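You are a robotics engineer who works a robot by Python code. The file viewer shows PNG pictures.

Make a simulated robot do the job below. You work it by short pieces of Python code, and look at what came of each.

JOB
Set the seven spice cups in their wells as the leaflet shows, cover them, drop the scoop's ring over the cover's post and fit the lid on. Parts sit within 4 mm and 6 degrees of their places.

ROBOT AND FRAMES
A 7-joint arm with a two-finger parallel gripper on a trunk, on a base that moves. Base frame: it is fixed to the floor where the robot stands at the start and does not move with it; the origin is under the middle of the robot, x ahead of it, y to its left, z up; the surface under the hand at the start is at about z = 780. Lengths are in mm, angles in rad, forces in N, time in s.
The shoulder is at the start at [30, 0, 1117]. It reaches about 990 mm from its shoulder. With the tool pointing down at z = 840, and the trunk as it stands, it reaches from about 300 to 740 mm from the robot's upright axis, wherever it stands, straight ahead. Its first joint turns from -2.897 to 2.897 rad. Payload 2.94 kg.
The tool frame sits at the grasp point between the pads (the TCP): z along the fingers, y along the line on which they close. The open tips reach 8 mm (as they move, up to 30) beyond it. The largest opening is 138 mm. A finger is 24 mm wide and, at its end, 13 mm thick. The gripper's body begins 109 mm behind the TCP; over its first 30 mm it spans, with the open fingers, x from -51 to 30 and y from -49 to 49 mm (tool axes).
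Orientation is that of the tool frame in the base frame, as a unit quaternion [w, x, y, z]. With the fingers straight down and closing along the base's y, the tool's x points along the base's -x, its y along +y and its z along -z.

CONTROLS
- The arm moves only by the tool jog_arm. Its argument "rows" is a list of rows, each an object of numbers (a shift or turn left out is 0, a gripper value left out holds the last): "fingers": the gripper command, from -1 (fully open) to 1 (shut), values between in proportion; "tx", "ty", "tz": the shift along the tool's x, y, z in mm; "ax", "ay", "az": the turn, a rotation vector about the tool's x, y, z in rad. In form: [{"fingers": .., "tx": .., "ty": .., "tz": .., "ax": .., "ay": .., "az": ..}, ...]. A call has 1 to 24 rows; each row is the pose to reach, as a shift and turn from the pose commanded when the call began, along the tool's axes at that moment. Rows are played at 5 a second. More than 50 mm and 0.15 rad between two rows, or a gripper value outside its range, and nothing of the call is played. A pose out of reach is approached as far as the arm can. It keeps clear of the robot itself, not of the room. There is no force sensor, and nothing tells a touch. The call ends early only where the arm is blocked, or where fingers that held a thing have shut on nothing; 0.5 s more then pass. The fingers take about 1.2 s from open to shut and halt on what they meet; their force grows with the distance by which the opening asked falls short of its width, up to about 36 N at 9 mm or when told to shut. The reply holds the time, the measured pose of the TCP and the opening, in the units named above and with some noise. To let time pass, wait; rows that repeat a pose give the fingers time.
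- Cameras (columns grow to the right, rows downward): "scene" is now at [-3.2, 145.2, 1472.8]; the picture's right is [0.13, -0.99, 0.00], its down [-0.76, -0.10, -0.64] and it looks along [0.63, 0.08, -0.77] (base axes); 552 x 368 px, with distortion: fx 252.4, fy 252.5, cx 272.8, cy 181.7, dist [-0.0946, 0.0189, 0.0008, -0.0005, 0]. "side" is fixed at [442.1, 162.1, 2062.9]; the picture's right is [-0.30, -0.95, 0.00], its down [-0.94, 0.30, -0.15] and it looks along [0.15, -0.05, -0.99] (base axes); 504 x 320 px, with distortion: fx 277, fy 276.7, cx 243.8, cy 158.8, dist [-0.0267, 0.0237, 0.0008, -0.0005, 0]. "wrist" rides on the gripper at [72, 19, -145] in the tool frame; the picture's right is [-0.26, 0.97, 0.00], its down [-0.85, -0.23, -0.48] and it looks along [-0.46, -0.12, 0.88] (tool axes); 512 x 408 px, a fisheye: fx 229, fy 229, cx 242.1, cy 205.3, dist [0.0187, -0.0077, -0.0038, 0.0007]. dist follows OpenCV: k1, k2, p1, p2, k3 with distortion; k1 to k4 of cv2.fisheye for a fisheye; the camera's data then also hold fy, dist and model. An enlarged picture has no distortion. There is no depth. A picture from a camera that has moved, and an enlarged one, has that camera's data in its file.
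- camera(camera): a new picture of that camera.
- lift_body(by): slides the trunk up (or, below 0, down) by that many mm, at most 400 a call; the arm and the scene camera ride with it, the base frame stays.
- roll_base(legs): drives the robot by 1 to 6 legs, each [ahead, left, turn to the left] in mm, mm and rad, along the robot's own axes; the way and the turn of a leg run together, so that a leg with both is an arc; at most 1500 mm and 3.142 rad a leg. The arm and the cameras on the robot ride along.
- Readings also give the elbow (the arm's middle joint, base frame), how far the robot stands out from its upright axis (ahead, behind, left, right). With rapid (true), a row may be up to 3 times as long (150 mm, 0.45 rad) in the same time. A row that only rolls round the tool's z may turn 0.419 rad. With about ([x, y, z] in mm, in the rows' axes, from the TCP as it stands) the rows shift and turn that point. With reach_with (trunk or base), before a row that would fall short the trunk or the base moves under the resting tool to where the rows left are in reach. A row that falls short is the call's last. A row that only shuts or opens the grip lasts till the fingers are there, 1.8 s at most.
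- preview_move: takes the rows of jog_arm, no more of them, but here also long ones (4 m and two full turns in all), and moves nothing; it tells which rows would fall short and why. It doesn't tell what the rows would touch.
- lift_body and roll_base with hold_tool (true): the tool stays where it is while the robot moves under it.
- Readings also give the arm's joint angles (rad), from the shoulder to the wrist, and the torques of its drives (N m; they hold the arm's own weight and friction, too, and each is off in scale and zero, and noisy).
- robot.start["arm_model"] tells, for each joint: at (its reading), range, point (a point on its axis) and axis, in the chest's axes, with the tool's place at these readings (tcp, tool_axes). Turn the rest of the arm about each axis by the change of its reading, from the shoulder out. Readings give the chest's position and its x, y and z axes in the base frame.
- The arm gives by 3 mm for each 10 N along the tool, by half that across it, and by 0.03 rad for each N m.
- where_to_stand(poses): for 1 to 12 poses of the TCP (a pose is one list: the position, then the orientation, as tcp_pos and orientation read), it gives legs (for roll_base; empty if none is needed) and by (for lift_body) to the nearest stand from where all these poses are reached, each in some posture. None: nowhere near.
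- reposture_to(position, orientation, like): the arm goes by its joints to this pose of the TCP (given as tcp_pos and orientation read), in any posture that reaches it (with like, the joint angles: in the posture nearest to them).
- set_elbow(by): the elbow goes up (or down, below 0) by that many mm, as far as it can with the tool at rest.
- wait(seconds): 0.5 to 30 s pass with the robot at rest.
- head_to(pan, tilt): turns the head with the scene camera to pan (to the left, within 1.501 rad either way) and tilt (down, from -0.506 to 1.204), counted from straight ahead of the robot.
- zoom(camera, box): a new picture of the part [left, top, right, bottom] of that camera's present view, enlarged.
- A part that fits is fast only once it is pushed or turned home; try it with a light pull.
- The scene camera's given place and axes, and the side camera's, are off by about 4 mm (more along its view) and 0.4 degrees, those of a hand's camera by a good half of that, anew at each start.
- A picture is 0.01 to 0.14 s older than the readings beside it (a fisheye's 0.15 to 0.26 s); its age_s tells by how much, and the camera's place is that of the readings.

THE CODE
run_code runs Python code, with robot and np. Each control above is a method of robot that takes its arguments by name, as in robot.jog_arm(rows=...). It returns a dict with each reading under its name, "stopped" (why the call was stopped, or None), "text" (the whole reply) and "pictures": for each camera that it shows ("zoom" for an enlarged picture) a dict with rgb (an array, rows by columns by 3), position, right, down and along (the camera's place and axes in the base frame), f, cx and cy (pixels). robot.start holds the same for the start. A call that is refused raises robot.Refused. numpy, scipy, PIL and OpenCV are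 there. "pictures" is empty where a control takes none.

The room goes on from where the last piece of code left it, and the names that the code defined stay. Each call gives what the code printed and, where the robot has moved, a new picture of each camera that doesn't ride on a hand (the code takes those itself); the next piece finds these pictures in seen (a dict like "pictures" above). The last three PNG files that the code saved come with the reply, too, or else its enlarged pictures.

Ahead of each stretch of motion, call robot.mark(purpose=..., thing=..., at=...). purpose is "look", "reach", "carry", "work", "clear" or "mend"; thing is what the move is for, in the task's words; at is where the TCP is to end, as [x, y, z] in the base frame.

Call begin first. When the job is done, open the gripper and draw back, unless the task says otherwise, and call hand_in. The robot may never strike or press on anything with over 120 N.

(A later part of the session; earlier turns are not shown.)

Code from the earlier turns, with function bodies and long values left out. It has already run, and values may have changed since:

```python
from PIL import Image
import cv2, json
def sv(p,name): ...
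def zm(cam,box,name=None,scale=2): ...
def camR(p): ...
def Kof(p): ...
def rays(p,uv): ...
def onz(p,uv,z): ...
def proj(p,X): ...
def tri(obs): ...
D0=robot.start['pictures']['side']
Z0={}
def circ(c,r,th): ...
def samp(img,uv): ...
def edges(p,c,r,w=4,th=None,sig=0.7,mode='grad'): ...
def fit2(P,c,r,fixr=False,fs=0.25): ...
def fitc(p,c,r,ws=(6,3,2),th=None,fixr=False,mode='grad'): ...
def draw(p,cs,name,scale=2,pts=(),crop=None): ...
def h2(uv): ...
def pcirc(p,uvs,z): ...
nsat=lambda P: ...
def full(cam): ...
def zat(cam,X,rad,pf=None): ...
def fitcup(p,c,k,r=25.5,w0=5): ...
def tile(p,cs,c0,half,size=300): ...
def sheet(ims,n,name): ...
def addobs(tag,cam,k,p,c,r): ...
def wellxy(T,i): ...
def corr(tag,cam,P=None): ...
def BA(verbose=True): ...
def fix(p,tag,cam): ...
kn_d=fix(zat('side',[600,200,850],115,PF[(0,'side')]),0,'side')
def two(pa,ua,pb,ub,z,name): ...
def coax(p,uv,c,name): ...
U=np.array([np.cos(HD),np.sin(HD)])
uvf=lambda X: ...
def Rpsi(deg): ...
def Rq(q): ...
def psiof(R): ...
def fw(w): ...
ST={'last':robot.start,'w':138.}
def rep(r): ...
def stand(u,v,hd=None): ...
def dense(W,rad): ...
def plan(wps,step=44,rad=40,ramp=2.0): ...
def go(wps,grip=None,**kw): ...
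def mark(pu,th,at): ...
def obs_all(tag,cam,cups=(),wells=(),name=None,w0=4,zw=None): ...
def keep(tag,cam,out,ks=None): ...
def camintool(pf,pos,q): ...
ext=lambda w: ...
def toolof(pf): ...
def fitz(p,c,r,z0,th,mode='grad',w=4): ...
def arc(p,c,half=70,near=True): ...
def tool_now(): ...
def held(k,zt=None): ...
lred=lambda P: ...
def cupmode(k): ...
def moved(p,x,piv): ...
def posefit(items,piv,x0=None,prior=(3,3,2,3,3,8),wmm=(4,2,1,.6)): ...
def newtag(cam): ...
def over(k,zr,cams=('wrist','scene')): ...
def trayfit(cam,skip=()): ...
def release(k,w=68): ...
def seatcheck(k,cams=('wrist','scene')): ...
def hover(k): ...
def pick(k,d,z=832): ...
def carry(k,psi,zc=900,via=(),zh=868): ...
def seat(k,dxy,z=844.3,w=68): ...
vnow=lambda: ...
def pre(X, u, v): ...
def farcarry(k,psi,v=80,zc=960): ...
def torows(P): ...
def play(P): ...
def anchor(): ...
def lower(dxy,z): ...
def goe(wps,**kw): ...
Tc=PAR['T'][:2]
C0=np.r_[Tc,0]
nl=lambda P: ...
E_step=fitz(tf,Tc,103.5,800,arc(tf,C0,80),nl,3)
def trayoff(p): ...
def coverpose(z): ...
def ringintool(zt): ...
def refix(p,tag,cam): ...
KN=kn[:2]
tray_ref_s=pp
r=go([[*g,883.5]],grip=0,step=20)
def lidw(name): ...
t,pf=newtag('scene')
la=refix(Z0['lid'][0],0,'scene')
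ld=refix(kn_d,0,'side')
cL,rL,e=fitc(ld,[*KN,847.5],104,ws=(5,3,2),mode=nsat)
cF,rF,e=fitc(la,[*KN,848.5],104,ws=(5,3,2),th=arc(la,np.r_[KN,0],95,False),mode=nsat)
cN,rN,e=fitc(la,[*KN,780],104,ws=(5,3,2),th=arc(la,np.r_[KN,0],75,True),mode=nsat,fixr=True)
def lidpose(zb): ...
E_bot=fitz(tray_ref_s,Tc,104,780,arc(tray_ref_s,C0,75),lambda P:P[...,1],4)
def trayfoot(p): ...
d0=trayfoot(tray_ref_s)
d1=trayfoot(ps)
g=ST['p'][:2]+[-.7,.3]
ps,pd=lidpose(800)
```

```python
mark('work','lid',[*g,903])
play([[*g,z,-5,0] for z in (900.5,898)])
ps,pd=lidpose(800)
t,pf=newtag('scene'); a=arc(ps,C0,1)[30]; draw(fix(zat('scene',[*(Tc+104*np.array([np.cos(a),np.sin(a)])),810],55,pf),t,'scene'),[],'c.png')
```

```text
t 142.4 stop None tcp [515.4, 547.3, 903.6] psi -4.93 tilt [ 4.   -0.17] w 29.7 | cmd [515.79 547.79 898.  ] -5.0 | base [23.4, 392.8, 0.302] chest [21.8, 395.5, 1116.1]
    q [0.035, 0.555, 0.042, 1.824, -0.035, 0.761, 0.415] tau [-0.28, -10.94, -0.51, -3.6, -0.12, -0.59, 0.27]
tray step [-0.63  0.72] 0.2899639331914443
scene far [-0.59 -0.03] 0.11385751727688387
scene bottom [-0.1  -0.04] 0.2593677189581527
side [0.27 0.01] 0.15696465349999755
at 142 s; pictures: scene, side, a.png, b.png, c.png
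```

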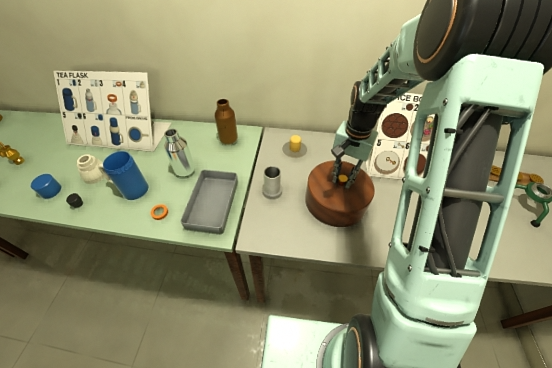

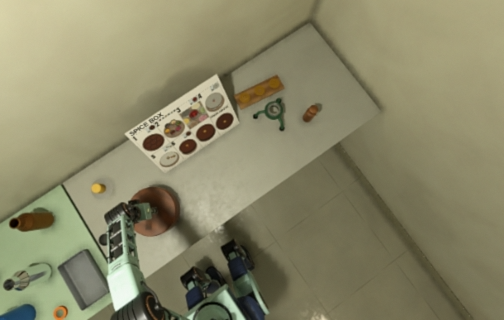

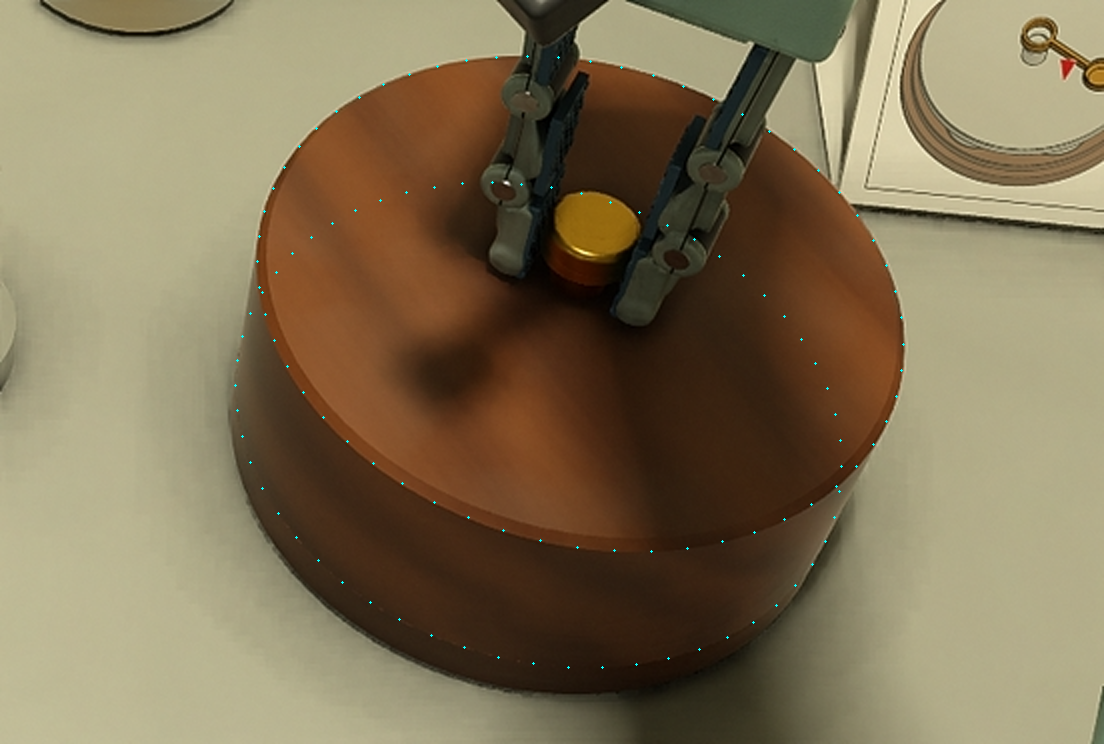

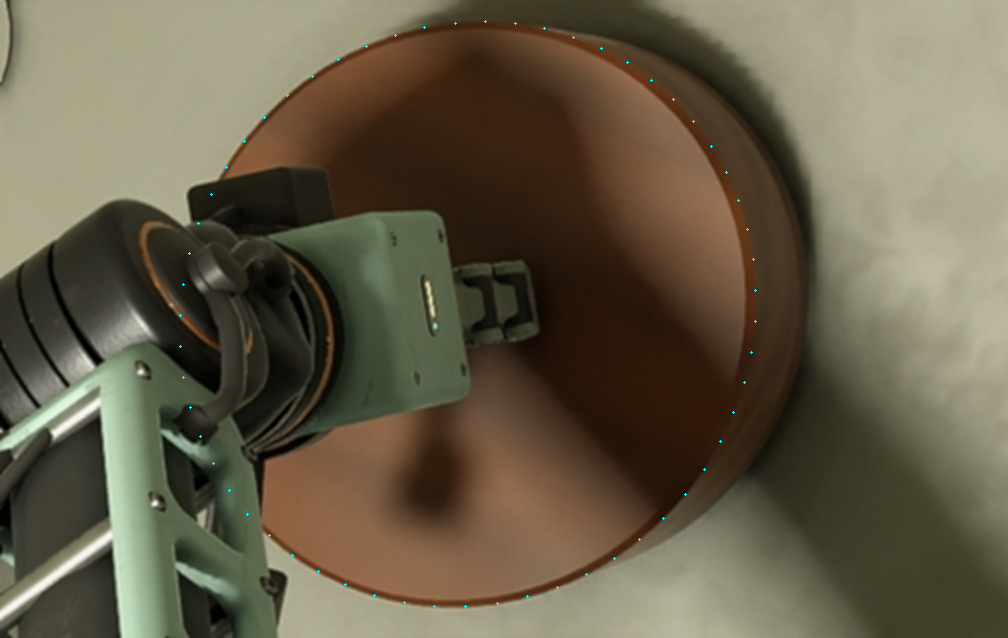

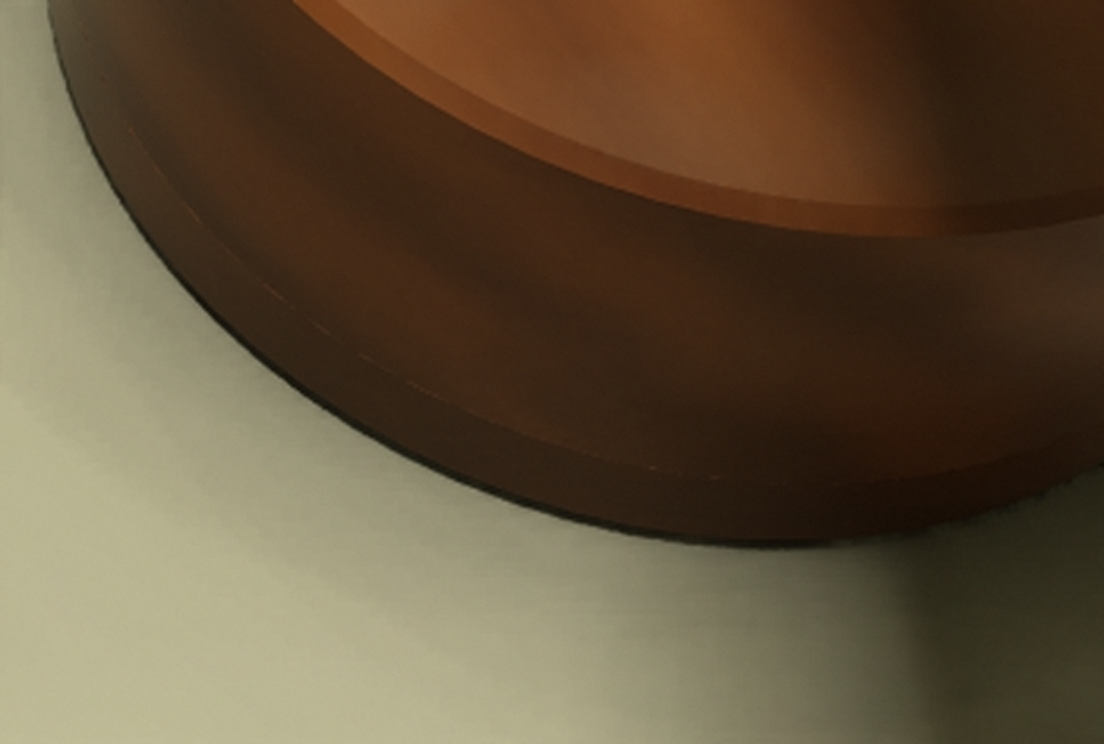

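```python
E=g-U*110
mark('clear','lid',[*E,1070])
play([[*g,902.5,-5,0],[*g,902.5,-5,62]])
go([[*g,975,-5,100],[*E,1070,-5,138]],rad=35,step=42)
ps,pd=lidpose(800)
now=full('side'); now2=zm('side',[50,10,400,300],'b.png')
dif=np.abs(now['rgb'].astype(int)-D0['rgb'].astype(int)).clip(0,85).astype(np.uint8)*3
Image.fromarray(cv2.resize(np.vstack([np.hstack([D0['rgb'],now['rgb']]),np.hstack([dif,dif*0])]),None,fx=1.4,fy=1.4)).save('c.png')
```

```text
t 143.3 stop None tcp [516.5, 547.1, 903.5] psi -4.93 tilt [ 5.99 -0.26] w 62.4 | cmd [515.79 547.79 902.5 ] -5.0 | base [23.4, 392.8, 0.302] chest [22.6, 395.4, 1117.0]
    q [0.035, 0.553, 0.04, 1.827, -0.035, 0.757, 0.417] tau [0.19, -14.98, -0.13, -4.31, 0.01, 0.0, 0.14]
t 145.3 stop None tcp [409.7, 516.0, 1070.0] psi -5.04 tilt [ 9.9  -2.44] w 137.7 | cmd [ 410.76  515.11 1070.  ] -5.0 | base [23.4, 392.8, 0.302] chest [22.5, 395.4, 1117.0]
    q [0.042, 0.035, 0.044, 2.019, -0.007, 1.08, 0.396] tau [0.3, -8.18, -0.1, -5.84, -0.02, 0.07, 0.16]
tray step [-0.29  0.32] 0.19513149862277857
scene far [-0.4  -0.03] 0.11571561591646429
scene bottom [ 0.03 -0.07] 0.21120973834373302
side [0.35 0.  ] 0.15293879831310164
at 145 s; pictures: scene, side, a.png, b.png, c.png
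```

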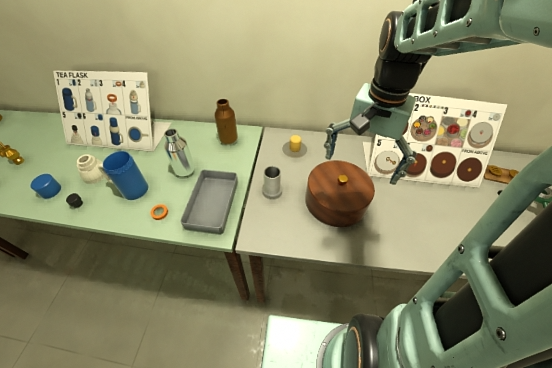

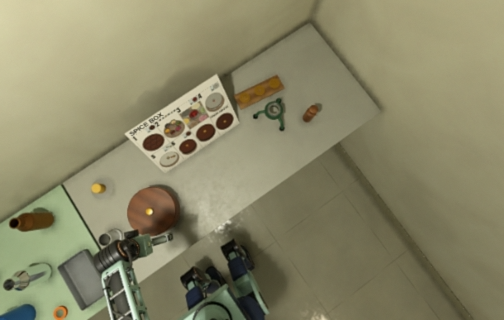

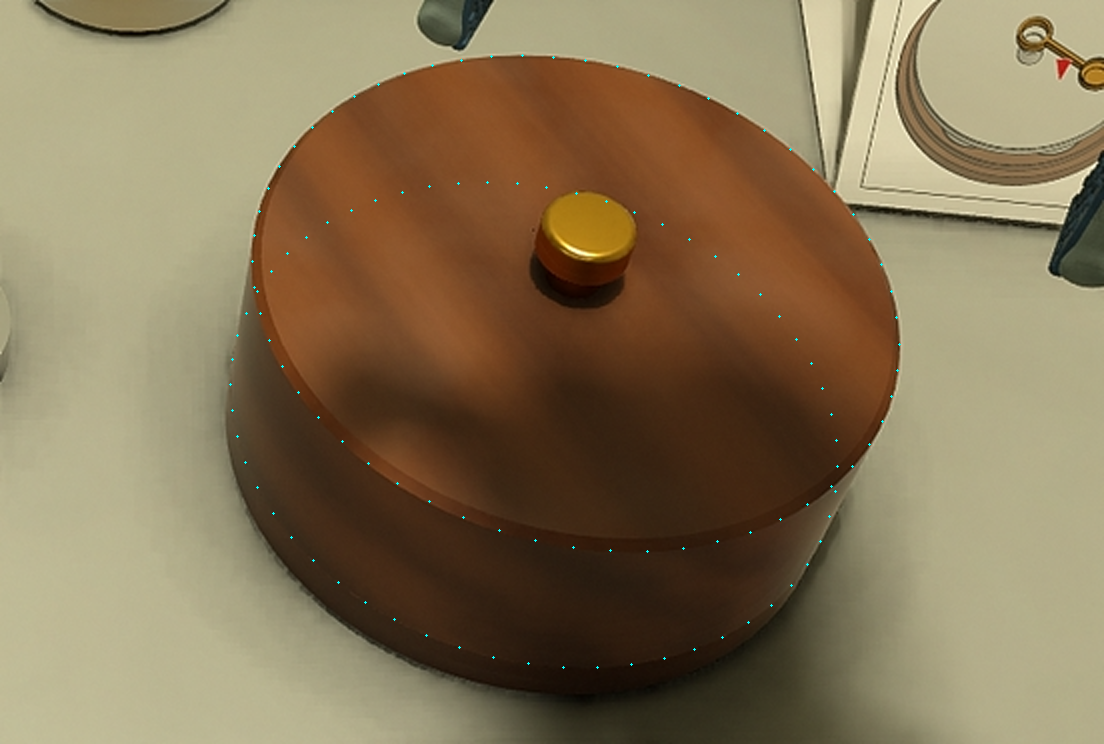

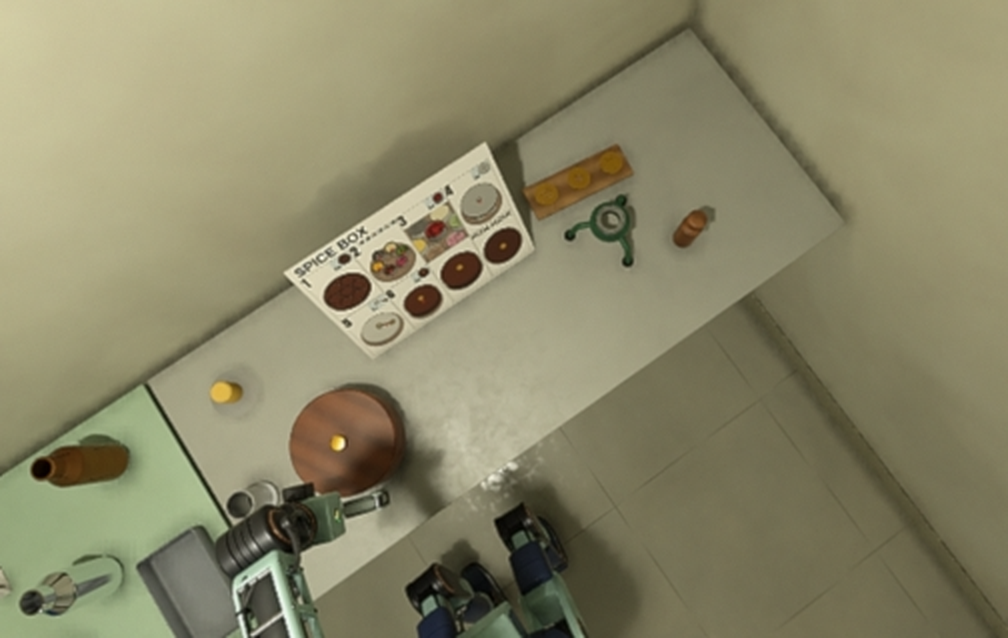

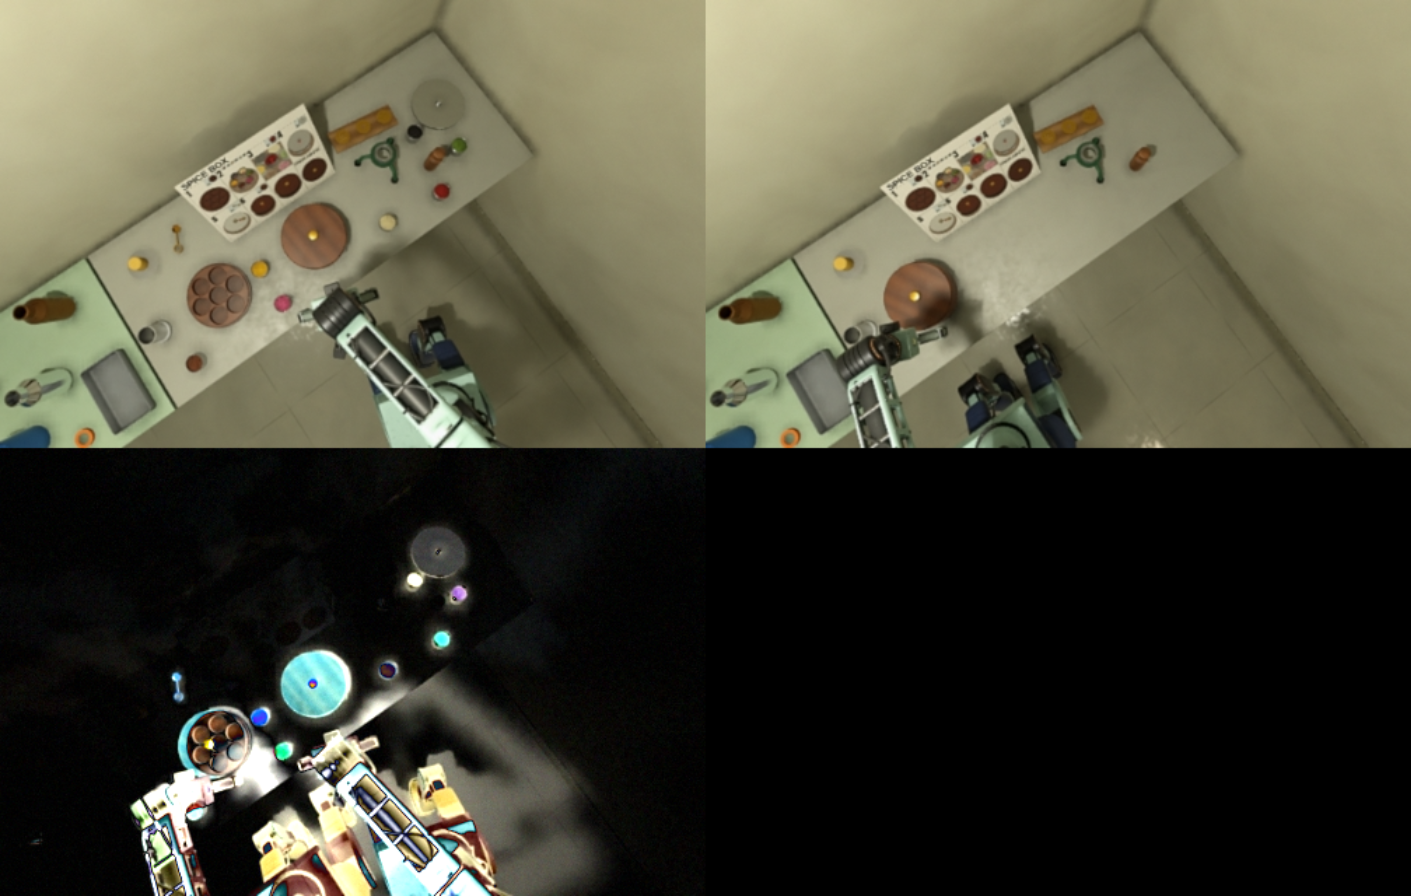

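Request:
hand_in()

```text
Handed in.
```

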